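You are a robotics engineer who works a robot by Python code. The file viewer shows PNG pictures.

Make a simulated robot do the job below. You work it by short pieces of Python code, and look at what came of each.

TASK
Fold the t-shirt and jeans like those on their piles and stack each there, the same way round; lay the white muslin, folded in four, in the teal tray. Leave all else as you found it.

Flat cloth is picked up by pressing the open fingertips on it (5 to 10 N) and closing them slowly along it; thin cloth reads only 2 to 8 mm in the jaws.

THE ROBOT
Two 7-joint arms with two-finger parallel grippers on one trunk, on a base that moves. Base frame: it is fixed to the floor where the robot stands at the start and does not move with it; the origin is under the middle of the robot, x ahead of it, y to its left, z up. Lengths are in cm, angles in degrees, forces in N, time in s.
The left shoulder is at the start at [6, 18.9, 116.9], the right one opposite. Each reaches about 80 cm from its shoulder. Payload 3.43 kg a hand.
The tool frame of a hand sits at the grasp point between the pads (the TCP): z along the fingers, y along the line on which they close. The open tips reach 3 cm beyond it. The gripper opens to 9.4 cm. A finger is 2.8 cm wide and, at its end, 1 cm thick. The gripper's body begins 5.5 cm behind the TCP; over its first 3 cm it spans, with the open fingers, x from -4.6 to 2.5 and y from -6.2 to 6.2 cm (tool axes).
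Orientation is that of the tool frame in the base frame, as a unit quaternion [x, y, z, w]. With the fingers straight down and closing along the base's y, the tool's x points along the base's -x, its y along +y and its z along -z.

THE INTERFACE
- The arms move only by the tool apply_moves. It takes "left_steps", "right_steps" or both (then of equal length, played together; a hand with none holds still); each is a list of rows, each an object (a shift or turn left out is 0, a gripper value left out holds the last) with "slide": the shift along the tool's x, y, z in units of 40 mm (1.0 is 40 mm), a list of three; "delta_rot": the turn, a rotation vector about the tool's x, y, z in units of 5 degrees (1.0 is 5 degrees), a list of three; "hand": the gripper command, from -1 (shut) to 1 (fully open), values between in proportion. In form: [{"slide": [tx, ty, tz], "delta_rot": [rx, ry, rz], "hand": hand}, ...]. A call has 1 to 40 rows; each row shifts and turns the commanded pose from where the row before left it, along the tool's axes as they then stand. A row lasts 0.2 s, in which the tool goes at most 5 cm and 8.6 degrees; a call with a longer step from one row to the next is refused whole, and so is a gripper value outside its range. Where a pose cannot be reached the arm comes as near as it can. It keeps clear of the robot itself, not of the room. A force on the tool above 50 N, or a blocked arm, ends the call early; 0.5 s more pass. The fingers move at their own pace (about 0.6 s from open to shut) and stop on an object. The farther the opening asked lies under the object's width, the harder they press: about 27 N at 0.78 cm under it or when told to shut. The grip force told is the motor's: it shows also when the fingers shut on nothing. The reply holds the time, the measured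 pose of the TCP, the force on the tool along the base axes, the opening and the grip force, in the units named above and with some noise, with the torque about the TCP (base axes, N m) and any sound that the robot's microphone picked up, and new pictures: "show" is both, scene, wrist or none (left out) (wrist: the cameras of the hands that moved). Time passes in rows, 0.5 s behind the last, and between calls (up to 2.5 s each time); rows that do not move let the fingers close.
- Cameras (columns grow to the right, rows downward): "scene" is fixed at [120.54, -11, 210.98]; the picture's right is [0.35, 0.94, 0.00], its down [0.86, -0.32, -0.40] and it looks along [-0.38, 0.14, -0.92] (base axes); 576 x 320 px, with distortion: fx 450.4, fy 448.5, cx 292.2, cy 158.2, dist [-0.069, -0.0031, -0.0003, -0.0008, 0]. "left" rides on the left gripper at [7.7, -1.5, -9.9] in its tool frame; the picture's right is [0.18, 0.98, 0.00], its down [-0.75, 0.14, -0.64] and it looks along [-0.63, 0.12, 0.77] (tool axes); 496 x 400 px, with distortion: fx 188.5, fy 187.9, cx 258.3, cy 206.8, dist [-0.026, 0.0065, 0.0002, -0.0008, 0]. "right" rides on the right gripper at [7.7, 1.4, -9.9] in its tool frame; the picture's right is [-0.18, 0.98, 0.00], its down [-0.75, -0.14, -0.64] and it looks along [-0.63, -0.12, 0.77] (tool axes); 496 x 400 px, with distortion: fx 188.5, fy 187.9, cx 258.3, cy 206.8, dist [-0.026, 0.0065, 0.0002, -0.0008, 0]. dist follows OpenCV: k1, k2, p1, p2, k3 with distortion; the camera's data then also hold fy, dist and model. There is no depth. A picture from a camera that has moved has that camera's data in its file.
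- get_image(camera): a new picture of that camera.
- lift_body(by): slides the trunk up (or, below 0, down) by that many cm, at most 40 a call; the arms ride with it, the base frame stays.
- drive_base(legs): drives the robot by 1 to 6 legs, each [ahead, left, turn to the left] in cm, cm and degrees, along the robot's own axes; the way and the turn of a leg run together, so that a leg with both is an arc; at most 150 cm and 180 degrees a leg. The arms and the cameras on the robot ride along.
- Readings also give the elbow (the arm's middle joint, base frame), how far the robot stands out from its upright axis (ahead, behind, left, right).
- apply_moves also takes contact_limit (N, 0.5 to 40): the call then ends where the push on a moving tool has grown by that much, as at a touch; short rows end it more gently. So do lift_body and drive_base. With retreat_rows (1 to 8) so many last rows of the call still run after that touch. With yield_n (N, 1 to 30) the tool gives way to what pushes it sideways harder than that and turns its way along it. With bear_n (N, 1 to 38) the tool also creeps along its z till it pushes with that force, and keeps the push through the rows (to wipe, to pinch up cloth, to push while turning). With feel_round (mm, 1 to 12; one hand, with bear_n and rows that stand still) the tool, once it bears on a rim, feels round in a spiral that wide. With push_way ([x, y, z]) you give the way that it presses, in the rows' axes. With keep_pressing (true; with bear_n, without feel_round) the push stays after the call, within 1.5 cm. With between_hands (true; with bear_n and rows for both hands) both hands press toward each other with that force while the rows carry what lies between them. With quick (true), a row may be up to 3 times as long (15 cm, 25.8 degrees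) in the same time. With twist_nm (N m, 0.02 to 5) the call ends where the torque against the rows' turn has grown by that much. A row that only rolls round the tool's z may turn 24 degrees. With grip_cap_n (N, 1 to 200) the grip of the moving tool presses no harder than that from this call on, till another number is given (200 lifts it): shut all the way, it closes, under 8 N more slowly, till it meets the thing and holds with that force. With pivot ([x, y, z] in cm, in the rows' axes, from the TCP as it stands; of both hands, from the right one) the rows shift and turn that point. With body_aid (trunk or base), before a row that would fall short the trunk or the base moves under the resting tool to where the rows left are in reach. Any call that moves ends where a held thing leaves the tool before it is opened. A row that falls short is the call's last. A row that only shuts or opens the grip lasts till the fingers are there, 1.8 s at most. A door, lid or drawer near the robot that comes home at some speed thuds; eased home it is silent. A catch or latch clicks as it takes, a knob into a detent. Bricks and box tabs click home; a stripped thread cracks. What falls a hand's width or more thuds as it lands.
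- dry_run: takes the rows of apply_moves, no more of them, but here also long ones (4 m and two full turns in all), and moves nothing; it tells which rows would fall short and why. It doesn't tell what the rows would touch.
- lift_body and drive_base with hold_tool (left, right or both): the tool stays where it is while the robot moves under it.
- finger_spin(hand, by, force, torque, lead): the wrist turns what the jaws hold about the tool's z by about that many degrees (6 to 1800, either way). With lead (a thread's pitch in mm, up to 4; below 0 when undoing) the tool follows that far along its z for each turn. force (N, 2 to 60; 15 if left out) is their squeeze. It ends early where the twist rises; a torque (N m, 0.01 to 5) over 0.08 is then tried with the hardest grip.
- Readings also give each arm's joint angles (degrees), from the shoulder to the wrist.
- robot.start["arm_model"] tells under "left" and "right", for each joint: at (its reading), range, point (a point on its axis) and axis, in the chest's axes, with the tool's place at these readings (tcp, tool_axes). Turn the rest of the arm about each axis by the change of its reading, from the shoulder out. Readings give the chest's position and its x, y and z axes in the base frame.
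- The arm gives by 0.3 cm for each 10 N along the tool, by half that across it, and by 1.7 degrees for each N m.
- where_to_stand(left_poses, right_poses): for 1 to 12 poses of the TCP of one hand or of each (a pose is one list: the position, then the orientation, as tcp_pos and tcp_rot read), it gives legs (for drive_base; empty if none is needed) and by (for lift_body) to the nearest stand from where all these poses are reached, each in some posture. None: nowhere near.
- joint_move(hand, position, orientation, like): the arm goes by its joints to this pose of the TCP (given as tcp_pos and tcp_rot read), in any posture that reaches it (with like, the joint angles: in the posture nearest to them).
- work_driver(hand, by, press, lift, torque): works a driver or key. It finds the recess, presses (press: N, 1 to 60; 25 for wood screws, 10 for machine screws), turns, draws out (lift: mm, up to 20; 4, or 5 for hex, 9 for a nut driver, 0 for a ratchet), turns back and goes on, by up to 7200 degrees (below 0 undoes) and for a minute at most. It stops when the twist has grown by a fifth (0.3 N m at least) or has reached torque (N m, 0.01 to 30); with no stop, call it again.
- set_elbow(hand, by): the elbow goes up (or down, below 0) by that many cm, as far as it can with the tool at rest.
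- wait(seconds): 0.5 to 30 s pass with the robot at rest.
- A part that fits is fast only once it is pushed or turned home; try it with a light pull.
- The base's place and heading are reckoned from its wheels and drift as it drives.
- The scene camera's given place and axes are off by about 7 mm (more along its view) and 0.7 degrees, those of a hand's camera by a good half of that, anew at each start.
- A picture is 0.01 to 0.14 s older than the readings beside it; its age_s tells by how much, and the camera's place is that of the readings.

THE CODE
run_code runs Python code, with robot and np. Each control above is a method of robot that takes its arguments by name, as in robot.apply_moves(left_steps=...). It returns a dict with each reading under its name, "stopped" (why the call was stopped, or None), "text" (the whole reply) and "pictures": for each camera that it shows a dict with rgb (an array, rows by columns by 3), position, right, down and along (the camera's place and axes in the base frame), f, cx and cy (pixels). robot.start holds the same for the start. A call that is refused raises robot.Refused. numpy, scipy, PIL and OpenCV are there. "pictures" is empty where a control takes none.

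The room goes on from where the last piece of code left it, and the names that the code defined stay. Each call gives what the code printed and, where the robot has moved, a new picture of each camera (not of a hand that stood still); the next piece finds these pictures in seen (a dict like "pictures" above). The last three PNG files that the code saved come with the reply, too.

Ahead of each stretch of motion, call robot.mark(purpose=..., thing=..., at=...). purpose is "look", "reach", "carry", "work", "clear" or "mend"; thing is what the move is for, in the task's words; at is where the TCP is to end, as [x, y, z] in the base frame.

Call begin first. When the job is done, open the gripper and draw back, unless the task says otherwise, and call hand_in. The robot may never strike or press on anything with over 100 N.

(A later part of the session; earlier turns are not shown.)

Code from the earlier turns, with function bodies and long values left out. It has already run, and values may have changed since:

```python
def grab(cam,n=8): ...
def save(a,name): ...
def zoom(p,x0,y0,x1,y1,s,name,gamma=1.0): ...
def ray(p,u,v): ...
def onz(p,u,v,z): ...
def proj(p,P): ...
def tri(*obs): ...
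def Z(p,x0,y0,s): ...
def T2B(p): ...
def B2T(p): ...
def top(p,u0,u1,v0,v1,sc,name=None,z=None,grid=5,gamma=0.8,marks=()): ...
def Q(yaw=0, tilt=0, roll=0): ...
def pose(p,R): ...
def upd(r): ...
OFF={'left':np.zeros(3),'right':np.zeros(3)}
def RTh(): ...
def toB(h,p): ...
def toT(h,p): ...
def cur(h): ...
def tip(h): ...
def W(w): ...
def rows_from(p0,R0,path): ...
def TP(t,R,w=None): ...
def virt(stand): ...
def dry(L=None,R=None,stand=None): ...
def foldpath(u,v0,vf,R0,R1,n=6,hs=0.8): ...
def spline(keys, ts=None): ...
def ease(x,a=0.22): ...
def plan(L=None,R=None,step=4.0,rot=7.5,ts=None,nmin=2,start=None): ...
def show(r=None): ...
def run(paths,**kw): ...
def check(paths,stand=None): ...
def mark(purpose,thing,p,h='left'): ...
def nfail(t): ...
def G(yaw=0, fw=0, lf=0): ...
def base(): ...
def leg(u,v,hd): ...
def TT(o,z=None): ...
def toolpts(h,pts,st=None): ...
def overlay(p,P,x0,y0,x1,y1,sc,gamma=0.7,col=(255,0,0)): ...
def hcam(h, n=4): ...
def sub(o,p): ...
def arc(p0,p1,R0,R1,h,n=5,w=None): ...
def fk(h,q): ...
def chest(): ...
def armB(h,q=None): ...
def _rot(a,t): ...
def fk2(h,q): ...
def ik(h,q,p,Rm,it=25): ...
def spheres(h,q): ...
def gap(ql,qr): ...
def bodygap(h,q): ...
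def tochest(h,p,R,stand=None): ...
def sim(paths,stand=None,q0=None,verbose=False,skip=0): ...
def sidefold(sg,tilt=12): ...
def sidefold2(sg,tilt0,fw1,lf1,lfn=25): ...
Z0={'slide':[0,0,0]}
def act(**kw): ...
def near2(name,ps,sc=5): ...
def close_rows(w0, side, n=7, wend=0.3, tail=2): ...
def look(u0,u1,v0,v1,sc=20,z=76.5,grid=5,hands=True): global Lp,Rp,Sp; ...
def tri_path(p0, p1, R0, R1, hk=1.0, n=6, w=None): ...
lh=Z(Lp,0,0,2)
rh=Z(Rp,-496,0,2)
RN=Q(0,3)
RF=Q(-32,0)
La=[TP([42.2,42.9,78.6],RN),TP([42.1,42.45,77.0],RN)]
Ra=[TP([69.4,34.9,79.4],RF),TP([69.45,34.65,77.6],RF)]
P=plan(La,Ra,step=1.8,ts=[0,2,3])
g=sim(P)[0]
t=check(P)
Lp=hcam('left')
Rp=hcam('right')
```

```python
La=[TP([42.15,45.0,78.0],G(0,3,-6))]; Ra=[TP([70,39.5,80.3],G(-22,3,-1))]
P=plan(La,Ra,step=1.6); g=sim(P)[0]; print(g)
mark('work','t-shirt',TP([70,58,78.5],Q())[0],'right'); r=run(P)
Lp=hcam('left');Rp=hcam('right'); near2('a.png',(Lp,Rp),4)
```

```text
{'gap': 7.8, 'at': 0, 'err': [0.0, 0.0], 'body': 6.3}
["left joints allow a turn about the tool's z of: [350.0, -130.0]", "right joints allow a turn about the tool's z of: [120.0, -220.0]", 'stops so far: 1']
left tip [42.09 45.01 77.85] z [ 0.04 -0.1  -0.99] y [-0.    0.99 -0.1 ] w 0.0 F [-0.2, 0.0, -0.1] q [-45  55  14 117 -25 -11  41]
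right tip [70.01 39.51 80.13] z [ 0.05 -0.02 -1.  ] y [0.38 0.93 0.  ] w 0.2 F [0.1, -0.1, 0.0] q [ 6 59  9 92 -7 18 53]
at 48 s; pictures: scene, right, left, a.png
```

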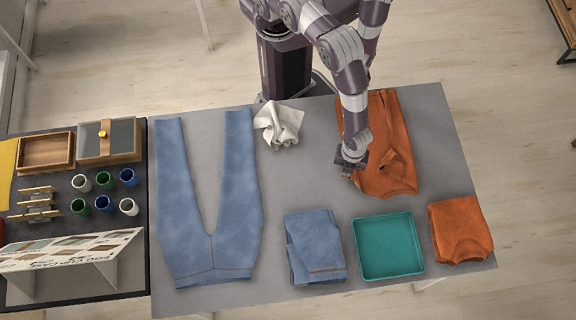

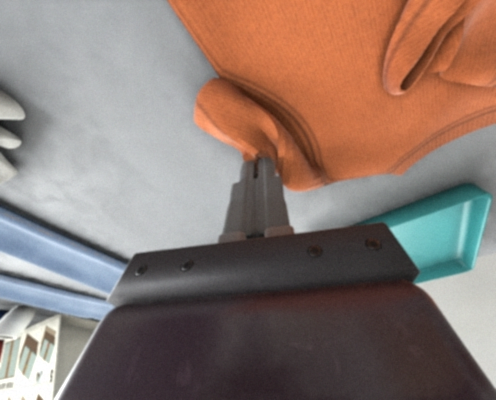

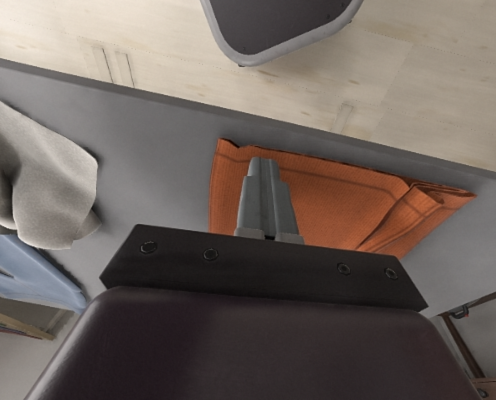

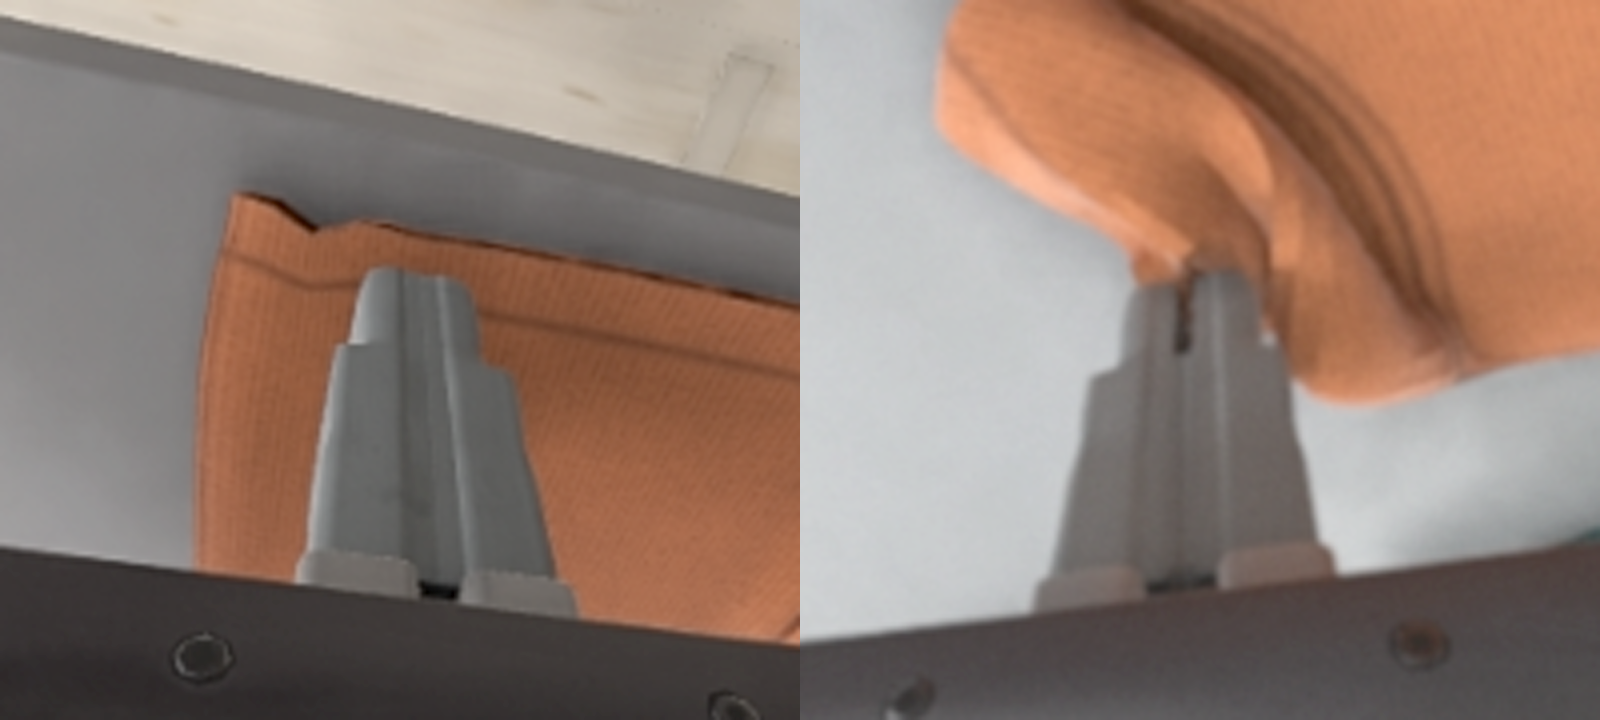

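```python
n_=Z(Lp,160,90,4); c=TT(n_(234,192),76.4); e=TT(n_(196,480),76.4); print(c,e)
v0=(c[1]+e[1])/2
La=[TP([42.15,v0+2.6,78.0],RN,3.1),TP([42.15,v0+2.3,76.9],RN,3.1)]
P=plan(La,None,step=1.2,nmin=4); g=sim(P)[0]; print(g)
mark('mend','t-shirt',La[-1][0]); r=run(P)
r=act(left_steps=[Z0]*5+close_rows(3.1,1,n=7),bear_n=7)
Lp=hcam('left'); near2('a.png',(Lp,),4)
```

```text
[40.66 41.26] [48.55 40.61]
{'gap': 6.3, 'at': 3, 'err': [0.0, 0.0], 'body': 5.9}
["left joints allow a turn about the tool's z of: [190.0, -310.0]", 'stops so far: 1']
left tip [42.16 43.25 76.89] z [ 0.06  0.   -1.  ] y [0.01 1.   0.  ] w 3.1 F [-0.4, 0.1, 0.2] q [-53  54  19 111  10  -7  12]
right tip [70.03 39.51 80.09] z [ 0.05 -0.02 -1.  ] y [0.38 0.93 0.  ] w 0.2 F [0.2, -0.2, -0.1] q [ 6 59  9 92 -6 18 53]
left tip [42.24 44.6  76.29] z [ 0.05  0.   -1.  ] y [0. 1. 0.] w 0.43 F [0.4, 1.6, 9.3] q [-50  55  20 110  10  -8  10]
right tip [70.03 39.5  80.08] z [ 0.05 -0.02 -1.  ] y [0.38 0.93 0.  ] w 0.2 F [0.1, -0.3, -0.1] q [ 6 59  9 92 -6 18 53]
at 58 s; pictures: scene, left, a.png
```

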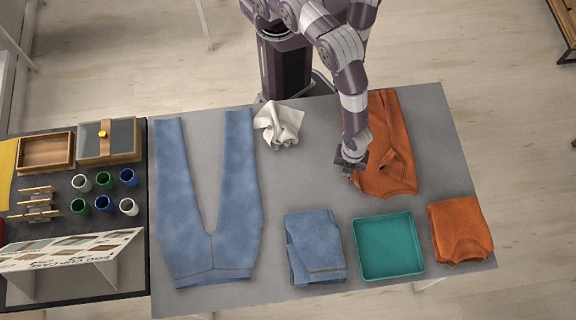

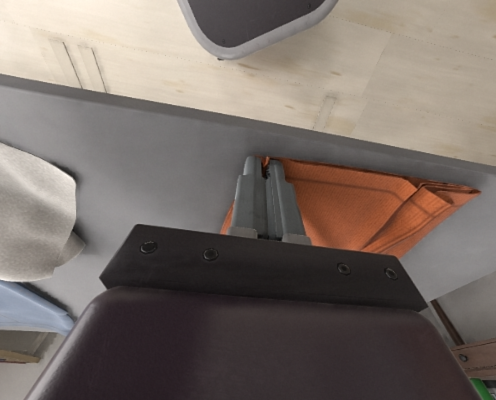

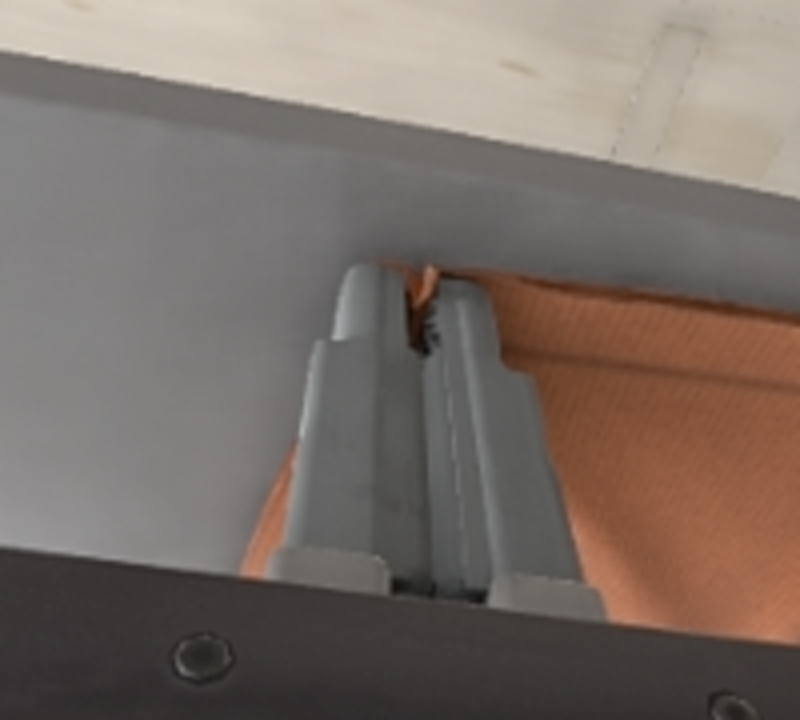

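```python
Lf=[TP([42.2,45.6,77.6],G(0,3,-5)),TP([42.2,47.0,78.6],G(0,3,-14)),TP([42.2,48.6,78.2],G(0,3,-24)),TP([42.2,49.9,77.3],G(0,3,-32))]
Rf=[TP([70.2,43.2,83.6],G(-12,6,-2)),TP([70.4,46.8,86.5],G(0,10,-3)),TP([70.6,52.5,83.0],G(15,14,-4)),TP([70.8,58.2,78.8],G(28,18,-6))]
P=plan(Lf,Rf,step=2.3,rot=6.5,ts=[0,4,8,13.5,19]); g=sim(P)[0]; print(g); t=check(P)
if 'every row' in t and g['gap']>4:
    mark('work','t-shirt',Rf[-1][0],'right'); r=run(P); look(36,84,28,82)
```

```text
{'gap': 7.2, 'at': 0, 'err': [0.0, 0.0], 'body': 6.7}
15 rows: every row is in reach
["left joints allow a turn about the tool's z of: [280.0, -110.0]", "right joints allow a turn about the tool's z of: [120.0, -220.0]", 'stops so far: 1']
left tip [42.16 50.03 77.1 ] z [ 0.05 -0.53 -0.85] y [ 0.01  0.85 -0.53] w 0.43 F [-0.1, -0.2, 1.0] q [-16  67   7 117 -81 -32  64]
right tip [70.77 58.28 78.82] z [ 0.31 -0.1  -0.94] y [-0.43  0.87 -0.24] w 0.17 F [0.0, -0.1, 0.4] q [-19  75   3  66 -34  33  49]
at 61 s; pictures: scene, right, left, s.png, h.png
```

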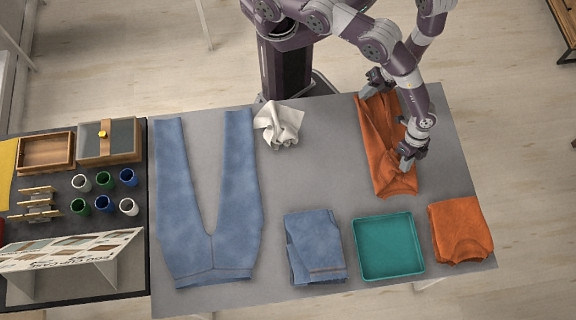

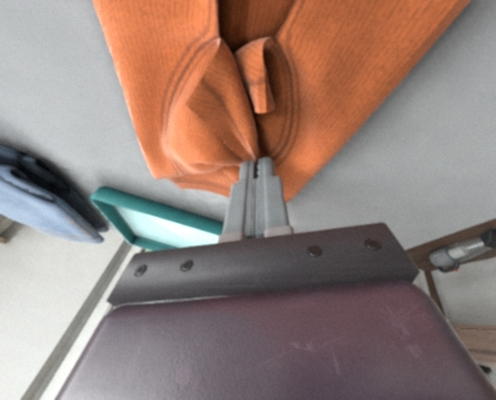

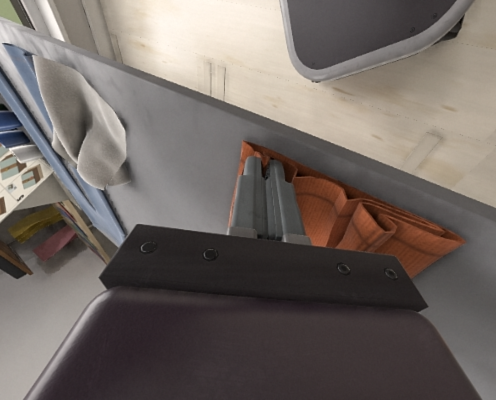

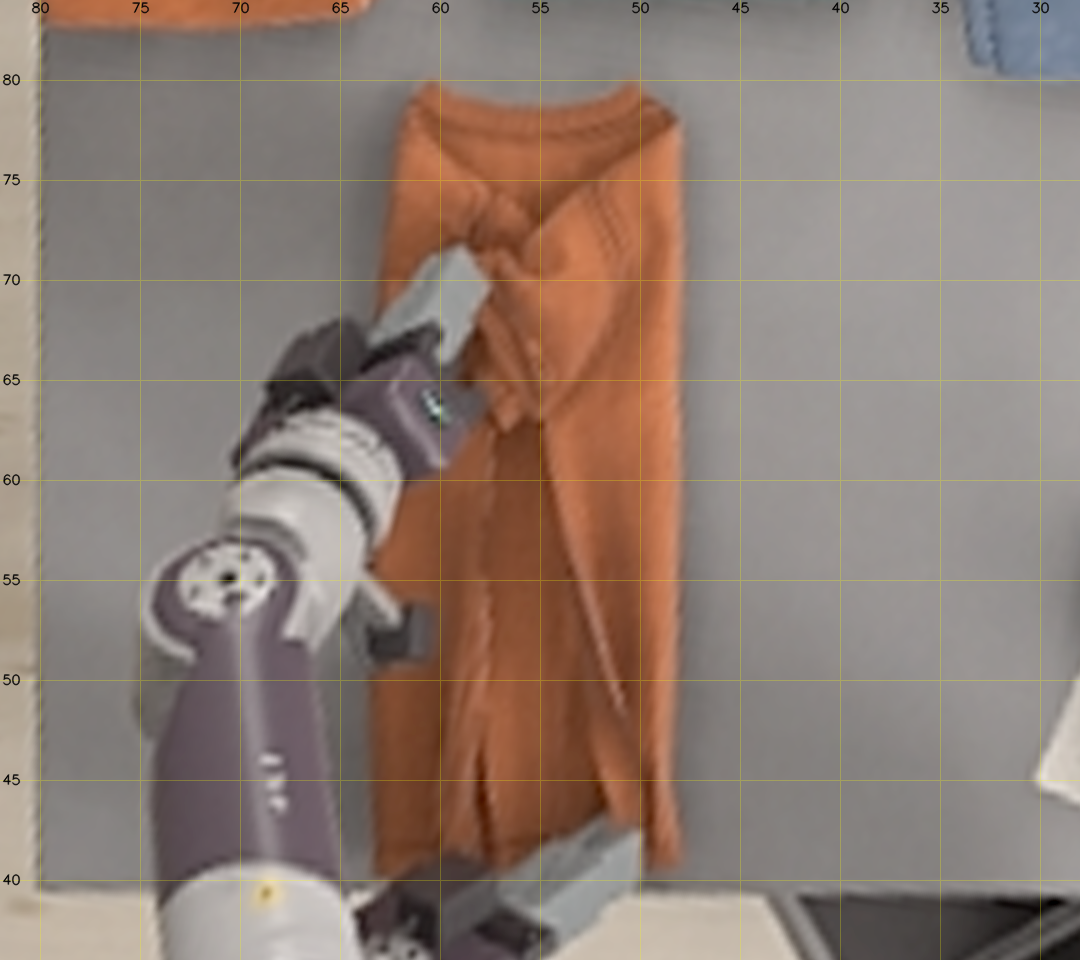

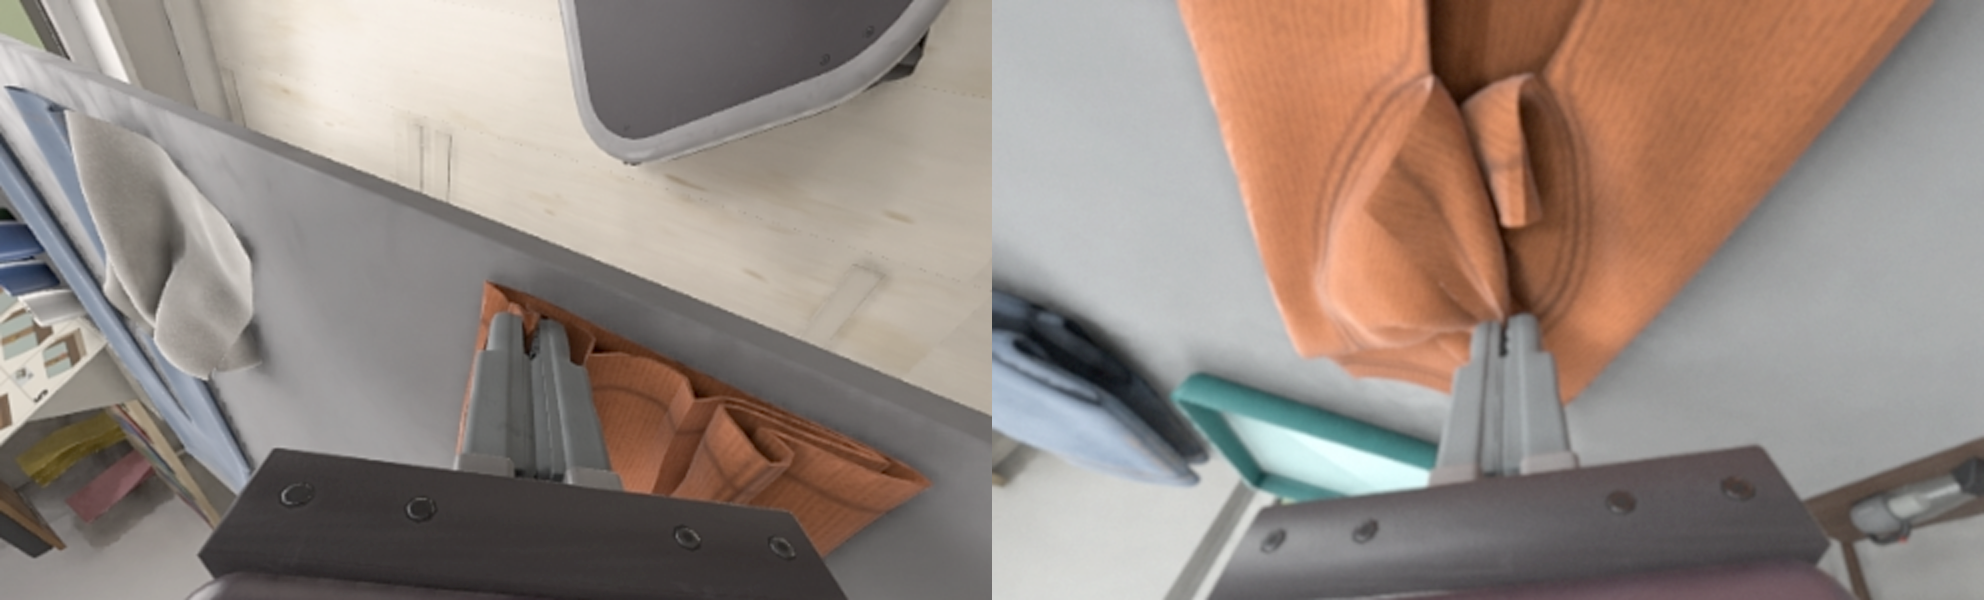

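```python
zoom(Rp,130,10,340,210,6,'a.png',0.8); zoom(Lp,220,120,480,280,5,'b.png',0.7); zoom(Sp,345,80,440,205,9,'c.png',0.8)
```

```text
at 61 s; pictures: a.png, b.png, c.png
```

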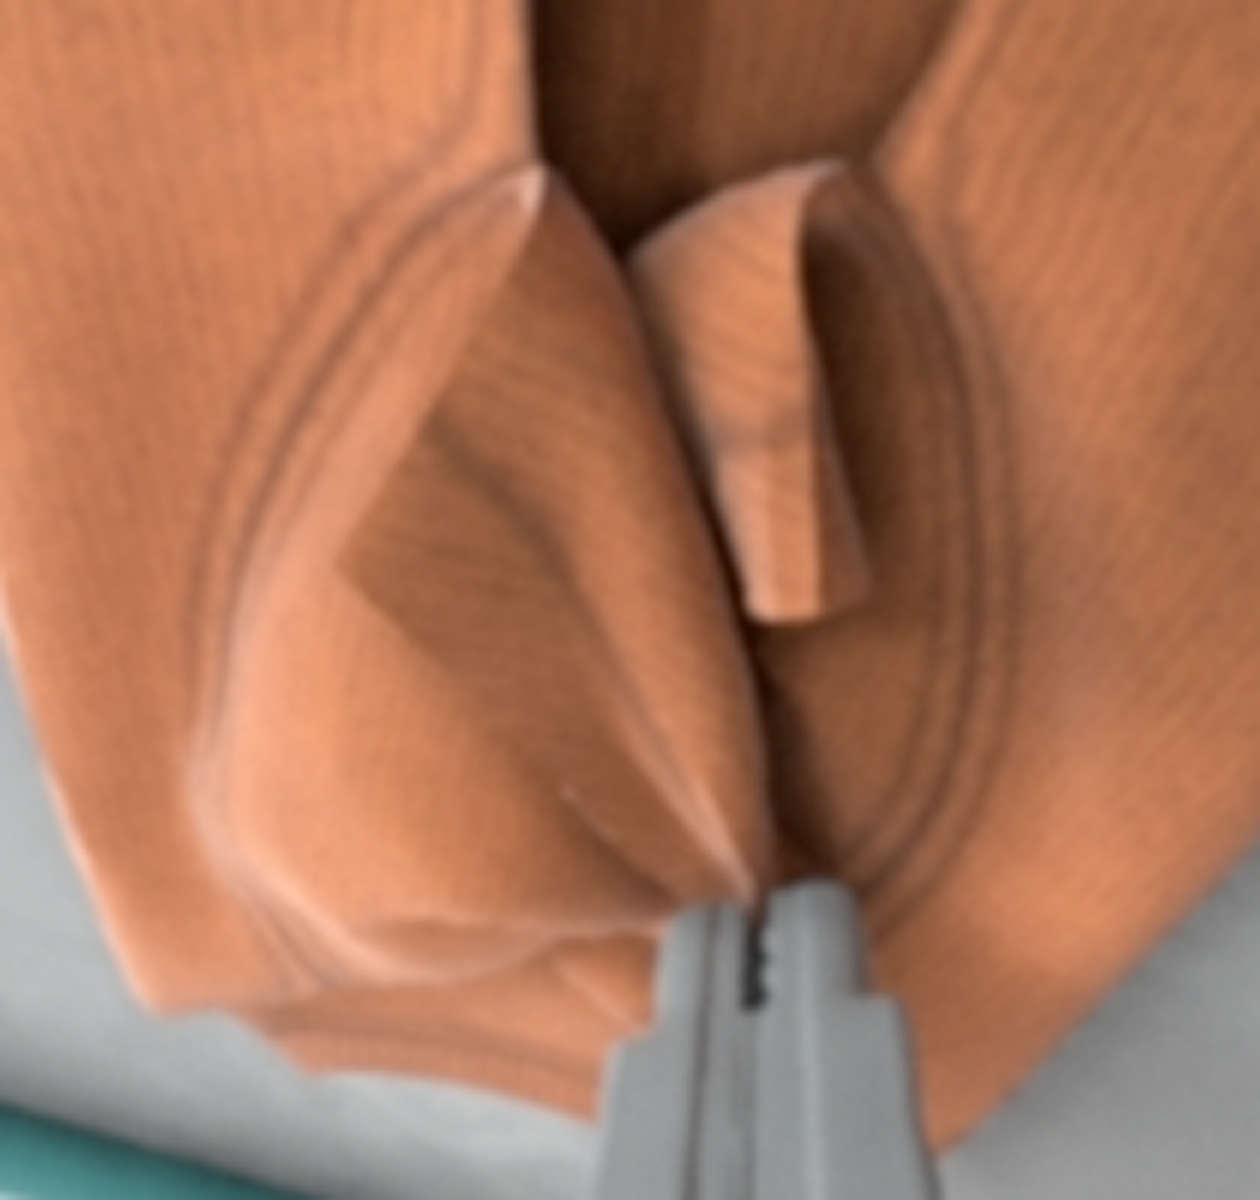

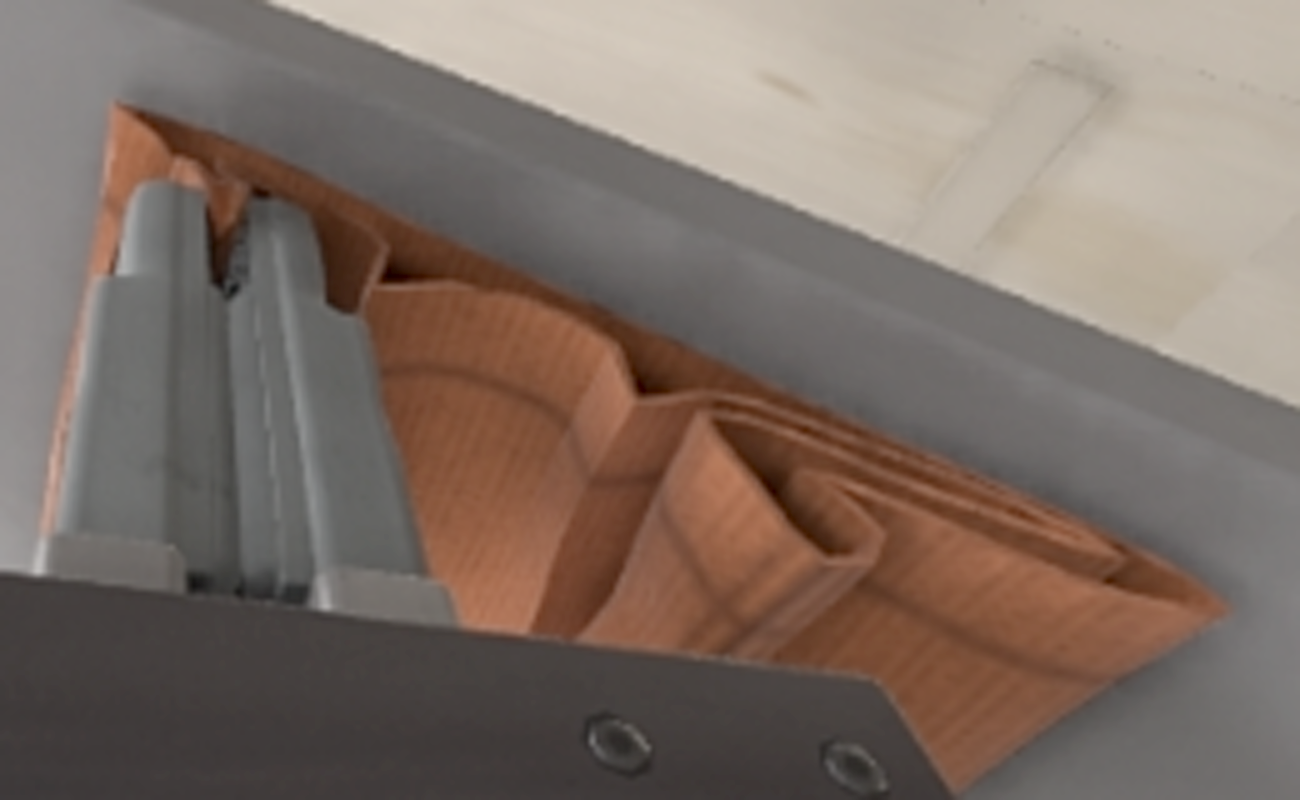

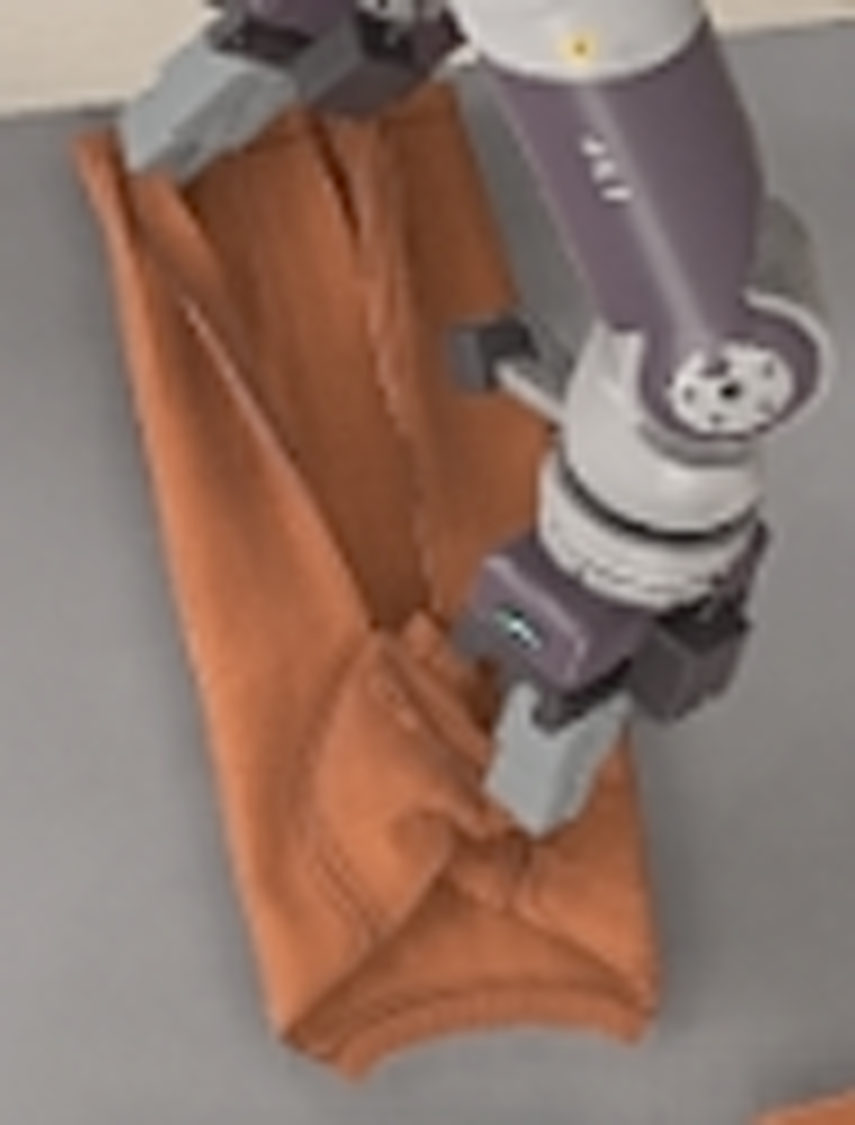

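```python
RL=G(-90,0,-13); RR=G(90,0,13)
print(RL.apply([1,0,0]).round(2),RL.apply([0,1,0]).round(2),RR.apply([1,0,0]).round(2),RR.apply([0,1,0]).round(2))
Lf=[TP([75.5,60.5,81],RL),TP([75.5,60.5,77],RL)]+tri_path([74.5,60.5,77],[44,60.5,78.5],RL,G(-90,8,-13),n=8)
Rf=[TP([75.5,49.5,81],RR),TP([75.5,49.5,77],RR)]+tri_path([74.5,49.5,77],[44,49.5,78.5],RR,G(90,8,13),n=8)
qs={'left':[-10,60,10,80,0,30,-80],'right':[-10,60,10,80,0,30,-80]}
for u in (15,17,19,21): print(u,sim({'left':Lf,'right':Rf},(u,55,0,0),q0=qs)[0])
sim({'left':Lf,'right':Rf},(18,55,0,0),q0=qs,verbose=True);
```

```text
[-0.    0.97 -0.22] [ 1.  0. -0.] [-0.   -0.97 -0.22] [-1.  0.  0.]
15 {'gap': 6.5, 'at': 9, 'err': [1.2, 1.0], 'body': 7.3}
17 {'gap': 6.2, 'at': 9, 'err': [1.8, 1.7], 'body': 6.3}
19 {'gap': 5.8, 'at': 9, 'err': [2.4, 2.3], 'body': 5.2}
21 {'gap': 5.4, 'at': 9, 'err': [3.0, 2.9], 'body': 4.1}
0 7.0 [0. 0.] 32.6 [ -9.  74.   3.  61.  20.  42. -96.] [ -8.  75.   2.  59.  19.  43. -96.]
1 7.0 [0. 0.] 32.7 [ -9.  81.   3.  56.  20.  41. -96.] [ -8.  82.   2.  53.  19.  43. -96.]
2 7.0 [0. 0.] 28.9 [ -10.   63.   11.   76.   26.   30. -103.] [  -9.   64.   10.   74.   25.   31. -103.]
3 7.0 [0. 0.] 25.5 [ -11.   51.   15.   89.   32.   24. -108.] [ -10.   52.   14.   88.   30.   25. -108.]
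4 7.0 [0. 0.] 22.5 [ -12.   39.   19.  100.   37.   20. -112.] [ -11.   40.   18.   99.   35.   21. -112.]
5 6.9 [0. 0.] 18.9 [ -14.   29.   23.  109.   43.   17. -117.] [ -12.   30.   22.  108.   41.   18. -117.]
6 6.9 [0. 0.] 14.9 [ -16.   20.   41.  106.   65.   12. -138.] [ -14.   21.   39.  106.   63.   13. -138.]
7 6.9 [0. 0.] 11.1 [ -18.    6.   69.   93.   85.   11. -155.] [ -16.    8.   67.   94.   83.   11. -156.]
8 6.9 [0. 0.] 6.8 [ -22.   -4.   93.   82.  102.   10. -170.] [ -19.   -4.   93.   81.   95.   10. -166.]
9 6.0 [2.1 2. ] 5.8 [ -25.   -0.   93.   82.  106.    9. -170.] [ -22.    0.   93.   82.  103.   10. -170.]
at 61 s; pictures: none, as the robot has not moved
```

```python
RL=G(-90,0,-9); RR=G(90,0,9)
for bk in (-5,-12):
  Lf=[TP([75.5,60.5,81],RL),TP([75.5,60.5,77],RL)]+tri_path([74.5,60.5,77],[44,60.5,78.5],RL,G(-90,bk,-9),n=8)
  Rf=[TP([75.5,49.5,81],RR),TP([75.5,49.5,77],RR)]+tri_path([74.5,49.5,77],[44,49.5,78.5],RR,G(90,bk,9),n=8)
  for u in (16,18): 
    a,q=sim({'left':Lf,'right':Rf},(u,55,0,0),q0=qs); print(bk,u,a,q['left'].round())
```

```text
-5 16 {'gap': 5.4, 'at': 7, 'err': [0.0, 0.0], 'body': 10.5} [ -22.   22.   68.   89.   74.   11. -142.]
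-5 18 {'gap': 5.5, 'at': 8, 'err': [0.0, 0.0], 'body': 8.9} [ -24.   16.   75.   88.   78.   11. -144.]
-12 16 {'gap': 5.4, 'at': 8, 'err': [0.0, 0.0], 'body': 11.5} [ -20.   37.   45.   99.   61.   14. -131.]
-12 18 {'gap': 5.4, 'at': 8, 'err': [0.0, 0.0], 'body': 9.9} [ -22.   32.   53.   98.   68.   14. -136.]
at 61 s; pictures: none, as the robot has not moved
```

```python
Rl=cur('left')[1]; Re=cur('right')[1]
P=plan([TP([42.2,50.3,77.2],Rl)],[TP([70.6,59.7,78.7],Re)],step=1.0); r=run(P)
La=[TP([42.2,50.4,77.3],Rl,2.2),TP([42.3,52.2,80.5],Rl,3.0),TP([50,57,85],G(-10,8,-15),3.2)]
Ra=[TP([70.6,59.7,78.8],Re,2.2),TP([69.8,60.2,82],Re,3.0),TP([72,55,86],G(55,12,5),3.2)]
P=plan(La,Ra,step=3.5,ts=[0,3.5,7,14]); g=sim(P)[0]; print(g); t=check(P)
if 'every row' in t and g['gap']>4:
    mark('clear','t-shirt',Ra[-1][0],'right'); r=run(P)
    mark('reach','t-shirt',TP([75.5,49.5,77],RR)[0],'right')
    r=upd(robot.drive_base(legs=[leg(17.5,54.5,0)])); print(r['stopped'],base()); show()
    look(36,84,38,76)
```

```text
["left joints allow a turn about the tool's z of: [280.0, -100.0]", "right joints allow a turn about the tool's z of: [120.0, -220.0]", 'stops so far: 1']
left tip [42.22 50.16 77.19] z [ 0.05 -0.53 -0.85] y [ 0.01  0.85 -0.53] w 0.43 F [0.4, 0.2, 0.7] q [-16  67   7 117 -81 -32  64]
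right tip [70.62 59.67 78.7 ] z [ 0.31 -0.1  -0.94] y [-0.43  0.87 -0.24] w 0.17 F [0.1, 0.0, 0.2] q [-20  78   2  62 -32  35  48]
{'gap': 7.3, 'at': 0, 'err': [0.0, 0.0], 'body': 11.6}
10 rows: every row is in reach
["left joints allow a turn about the tool's z of: [300.0, -90.0]", "right joints allow a turn about the tool's z of: [180.0, -160.0]", 'stops so far: 1']
left tip [50.06 57.03 84.94] z [ 0.14 -0.26 -0.95] y [ 0.19  0.95 -0.23] w 3.04 F [-0.3, -0.6, 0.4] q [ -17   54   -3  120 -104  -17   83]
right tip [72.07 54.97 85.98] z [ 0.2   0.09 -0.98] y [-0.81  0.58 -0.11] w 3.04 F [0.4, 0.2, 0.2] q [-9 60  3 82 -9 22 -8]
None (np.float64(17.406400795735486), np.float64(54.58698107907212), np.float64(0.1999999999999993))
left tip [57.   56.22 84.94] z [-0.01 -0.3  -0.95] y [ 0.64  0.73 -0.23] w 3.04 F [0.3, 0.2, 0.4] q [ -17   54   -3  120 -104  -17   83]
right tip [74.9  43.05 85.96] z [ 0.22 -0.02 -0.98] y [-0.42  0.9  -0.12] w 3.04 F [0.3, -0.1, 0.2] q [-9 60  3 82 -9 23 -8]
at 68 s; pictures: scene, right, left, s.png, h.png
```

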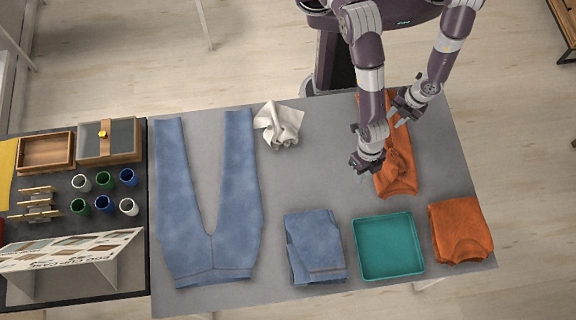

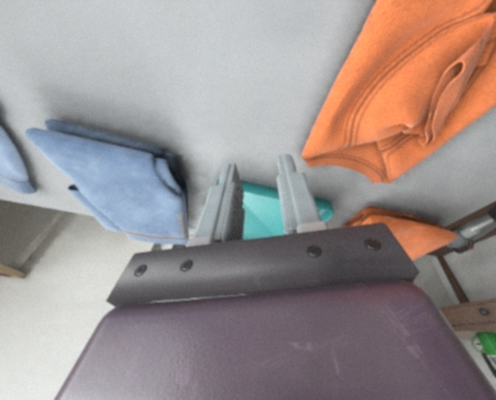

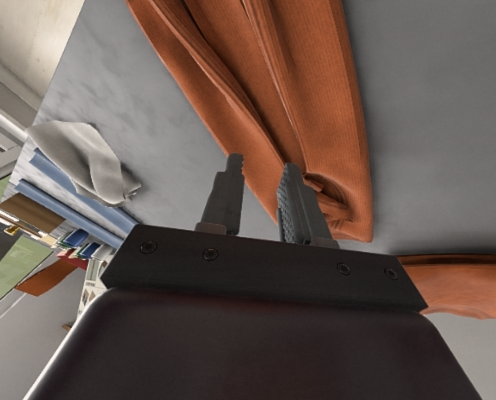

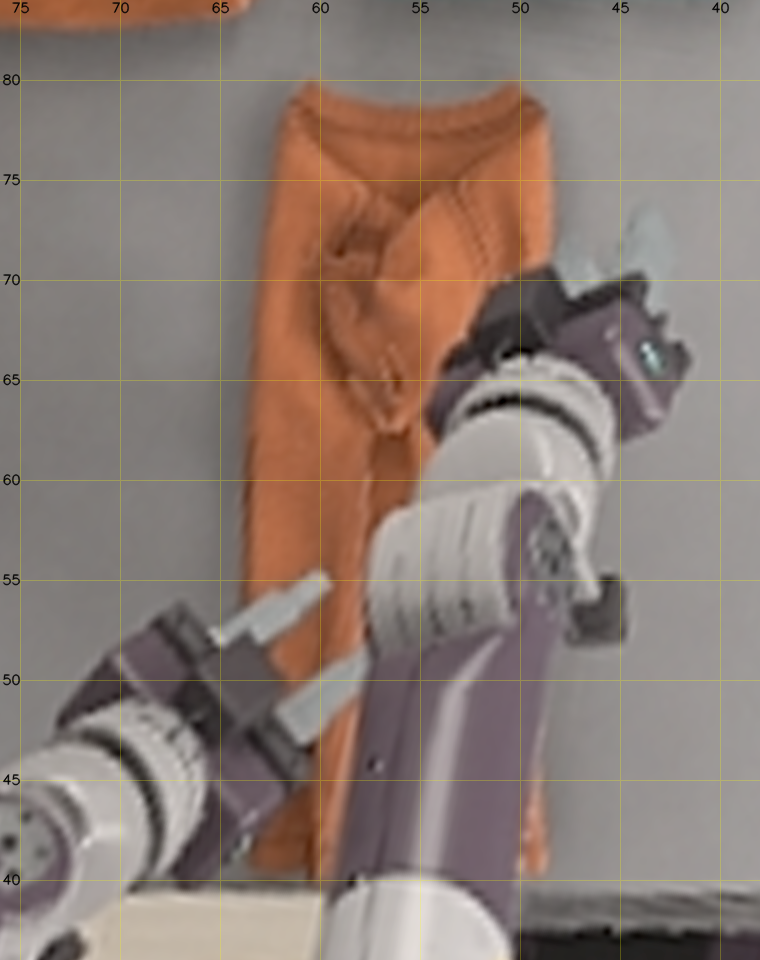

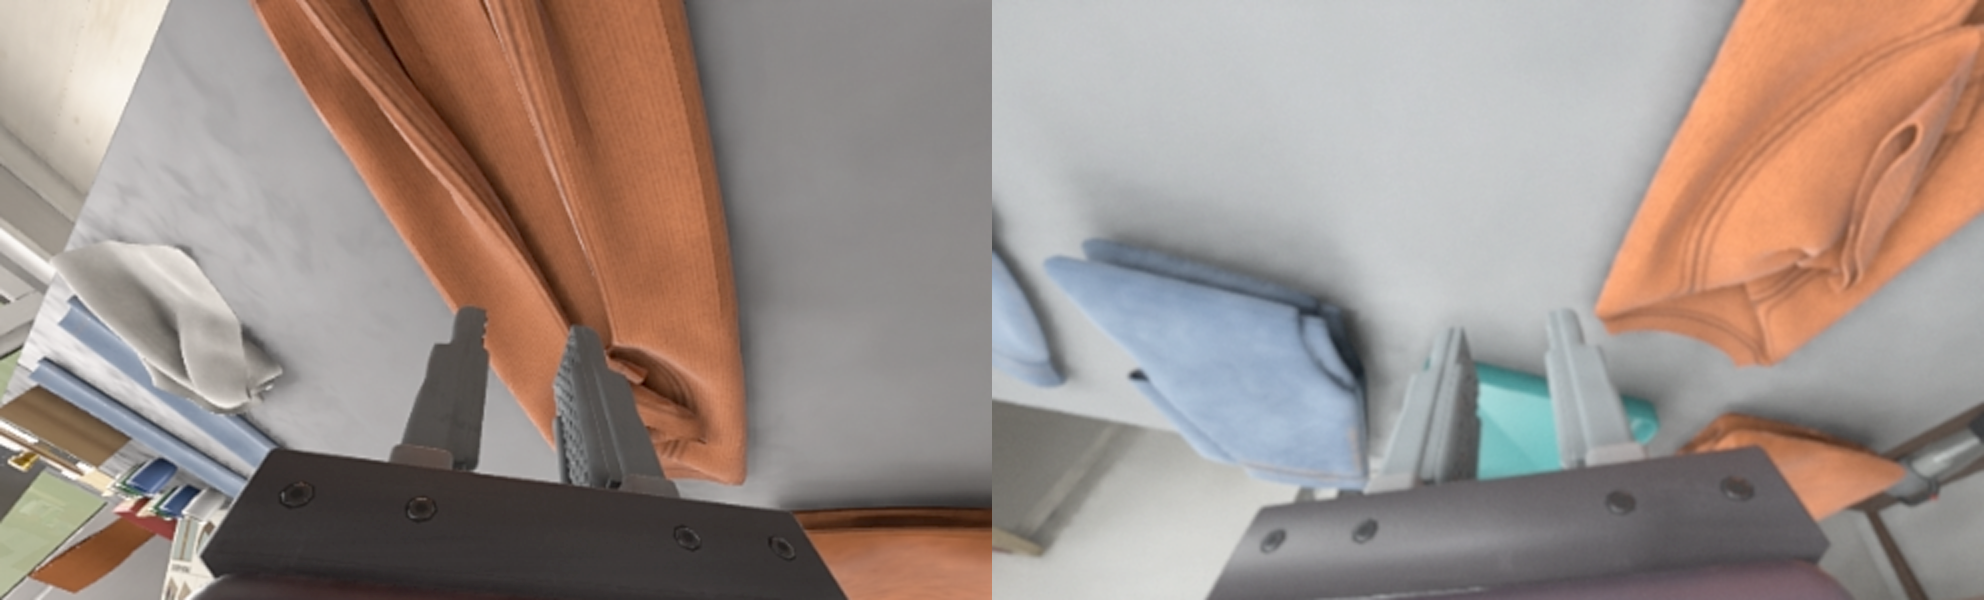

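```python
Rj=Rp
zoom(Rp,10,100,200,260,8,'a.png',1.3)
save(np.hstack([top(p,56,86,40,70,20,z=z,grid=2) for p,z in((Sp,76.5),(Lp,76.6),(Rp,77.0))]),'b.png')
```

```text
at 68 s; pictures: a.png, b.png
```

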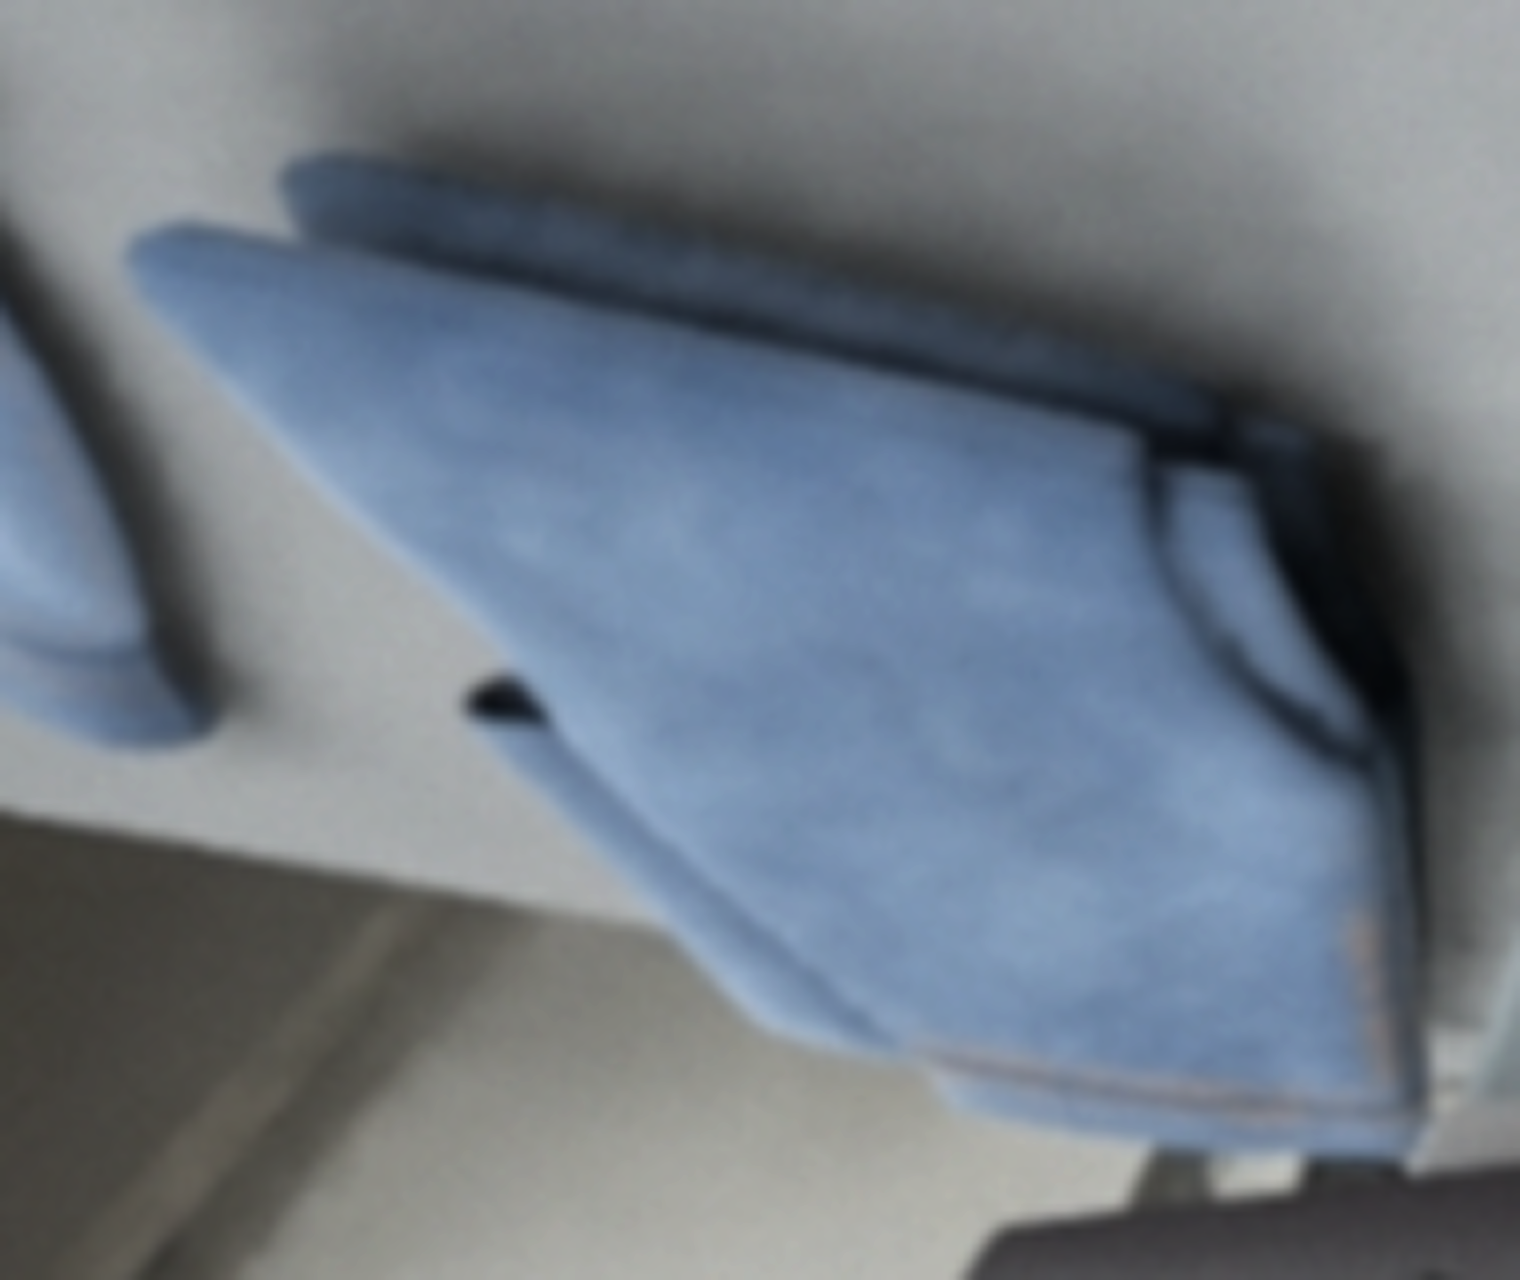

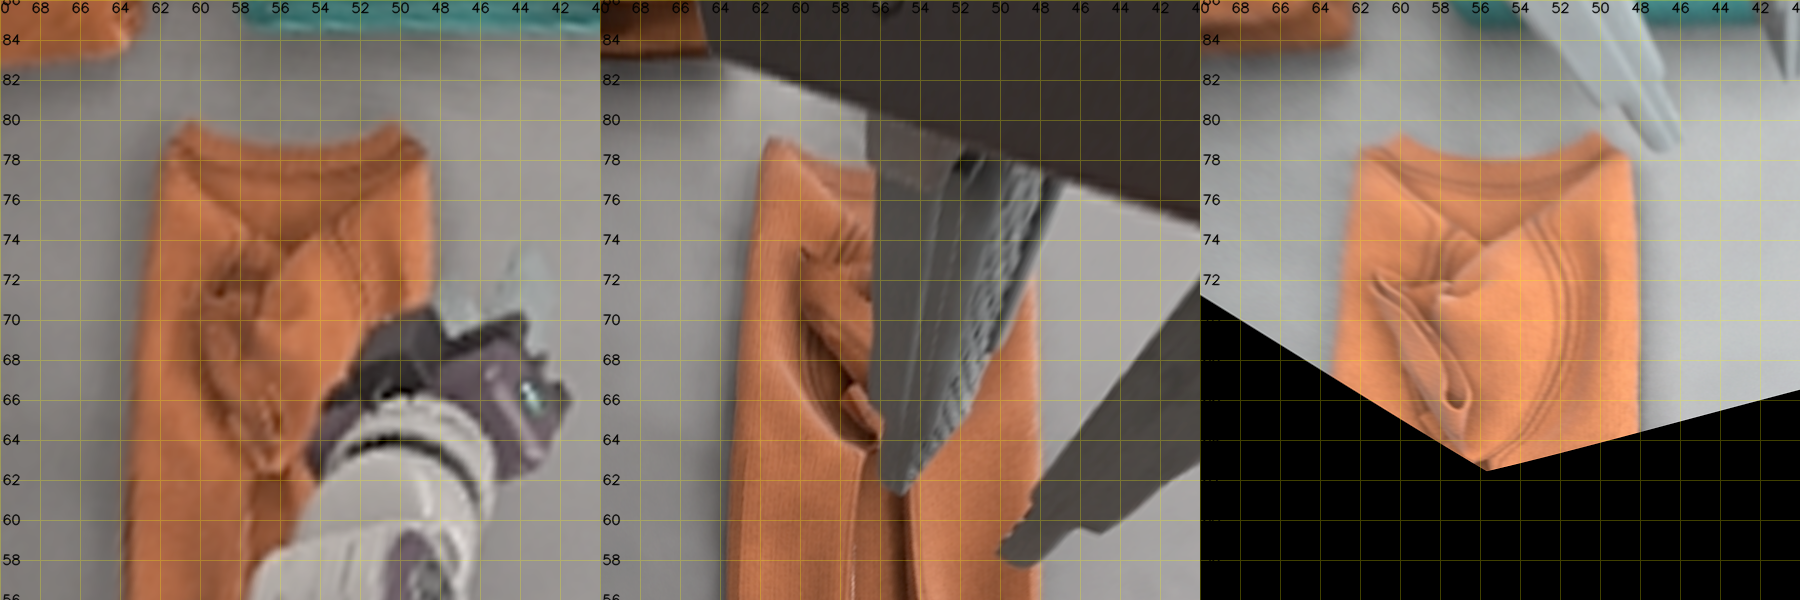

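```python
RL=G(-90,0,-7); RR=G(90,0,7)
La=[TP([68,60.5,84],G(-70,0,-10),3.3),TP([75.2,60.4,80.3],RL,3.3),TP([75.5,60.4,78.0],RL,3.3)]
Ra=[TP([75,46,84.5],G(62,5,4),3.3),TP([75.2,49.6,80.6],RR,3.3),TP([75.3,49.9,78.4],RR,3.3)]
P=plan(La,Ra,step=3.5,ts=[0,12,22,26]); g,q=sim(P,verbose=True); print(g); t=check(P)
```

```text
0 11.7 [0. 0.] 17.3 [ -16.   55.   -4.  119. -107.  -17.   84.] [ -9.  60.   3.  82.  -8.  23. -10.]
1 11.0 [0. 0.] 18.8 [ -15.   57.   -6.  118. -116.  -18.   89.] [ -9.  61.   2.  81.  -6.  24. -16.]
2 10.1 [0. 0.] 21.1 [ -14.   59.   -8.  114. -128.  -19.   95.] [ -9.  62.   2.  80.  -2.  26. -25.]
3 9.2 [0. 0.] 23.9 [ -12.   61.  -10.  110. -140.  -21.  100.] [ -9.  63.   1.  78.   1.  28. -35.]
4 8.5 [0. 0.] 25.4 [ -12.   64.  -11.  105. -149.  -24.  102.] [ -9.  65.   0.  76.   3.  31. -44.]
5 7.7 [0. 0.] 26.8 [ -11.   66.  -13.  100. -155.  -26.  102.] [-10.  67.  -0.  73.   5.  34. -52.]
6 6.9 [0. 0.] 28.2 [ -11.   69.  -14.   95. -160.  -29.  102.] [-10.  69.  -1.  71.   6.  36. -59.]
7 6.0 [0.3 0. ] 29.7 [ -11.   72.  -12.   87. -162.  -33.   99.] [-10.  71.  -2.  68.   7.  38. -67.]
8 5.6 [0.9 0. ] 31.0 [ -10.   76.  -12.   80. -162.  -36.   94.] [-11.  74.  -2.  64.   8.  41. -73.]
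9 5.2 [1.3 0. ] 32.0 [ -10.   79.  -12.   74. -162.  -38.   89.] [-12.  77.  -3.  61.   9.  43. -80.]
10 4.7 [1.6 0. ] 32.4 [  -9.   82.  -12.   71. -162.  -38.   85.] [-12.  80.  -4.  57.  10.  45. -85.]
11 4.6 [1.6 0. ] 32.6 [  -9.   84.  -12.   69. -162.  -38.   85.] [-12.  82.  -4.  55.  10.  45. -85.]
12 4.5 [1.6 0. ] 32.6 [  -9.   85.  -12.   68. -162.  -38.   85.] [-12.  84.  -4.  54.  10.  45. -85.]
13 4.5 [1.6 0. ] 32.6 [  -9.   85.  -12.   67. -162.  -38.   85.] [-12.  84.  -4.  54.  10.  45. -85.]
{'gap': 4.5, 'at': 13, 'err': [1.6, 0.0], 'body': 17.3}
14 rows: left hand would fall short: row 10, 11 (row 10: joint 3, 5 at its end (1 is at the shoulder); short by 2.0 cm and 5.0 degrees; another posture of the arm reaches the last pose; with body_aid the robot looks for a place from which the rows are in reach)
at 68 s; pictures: scene
```

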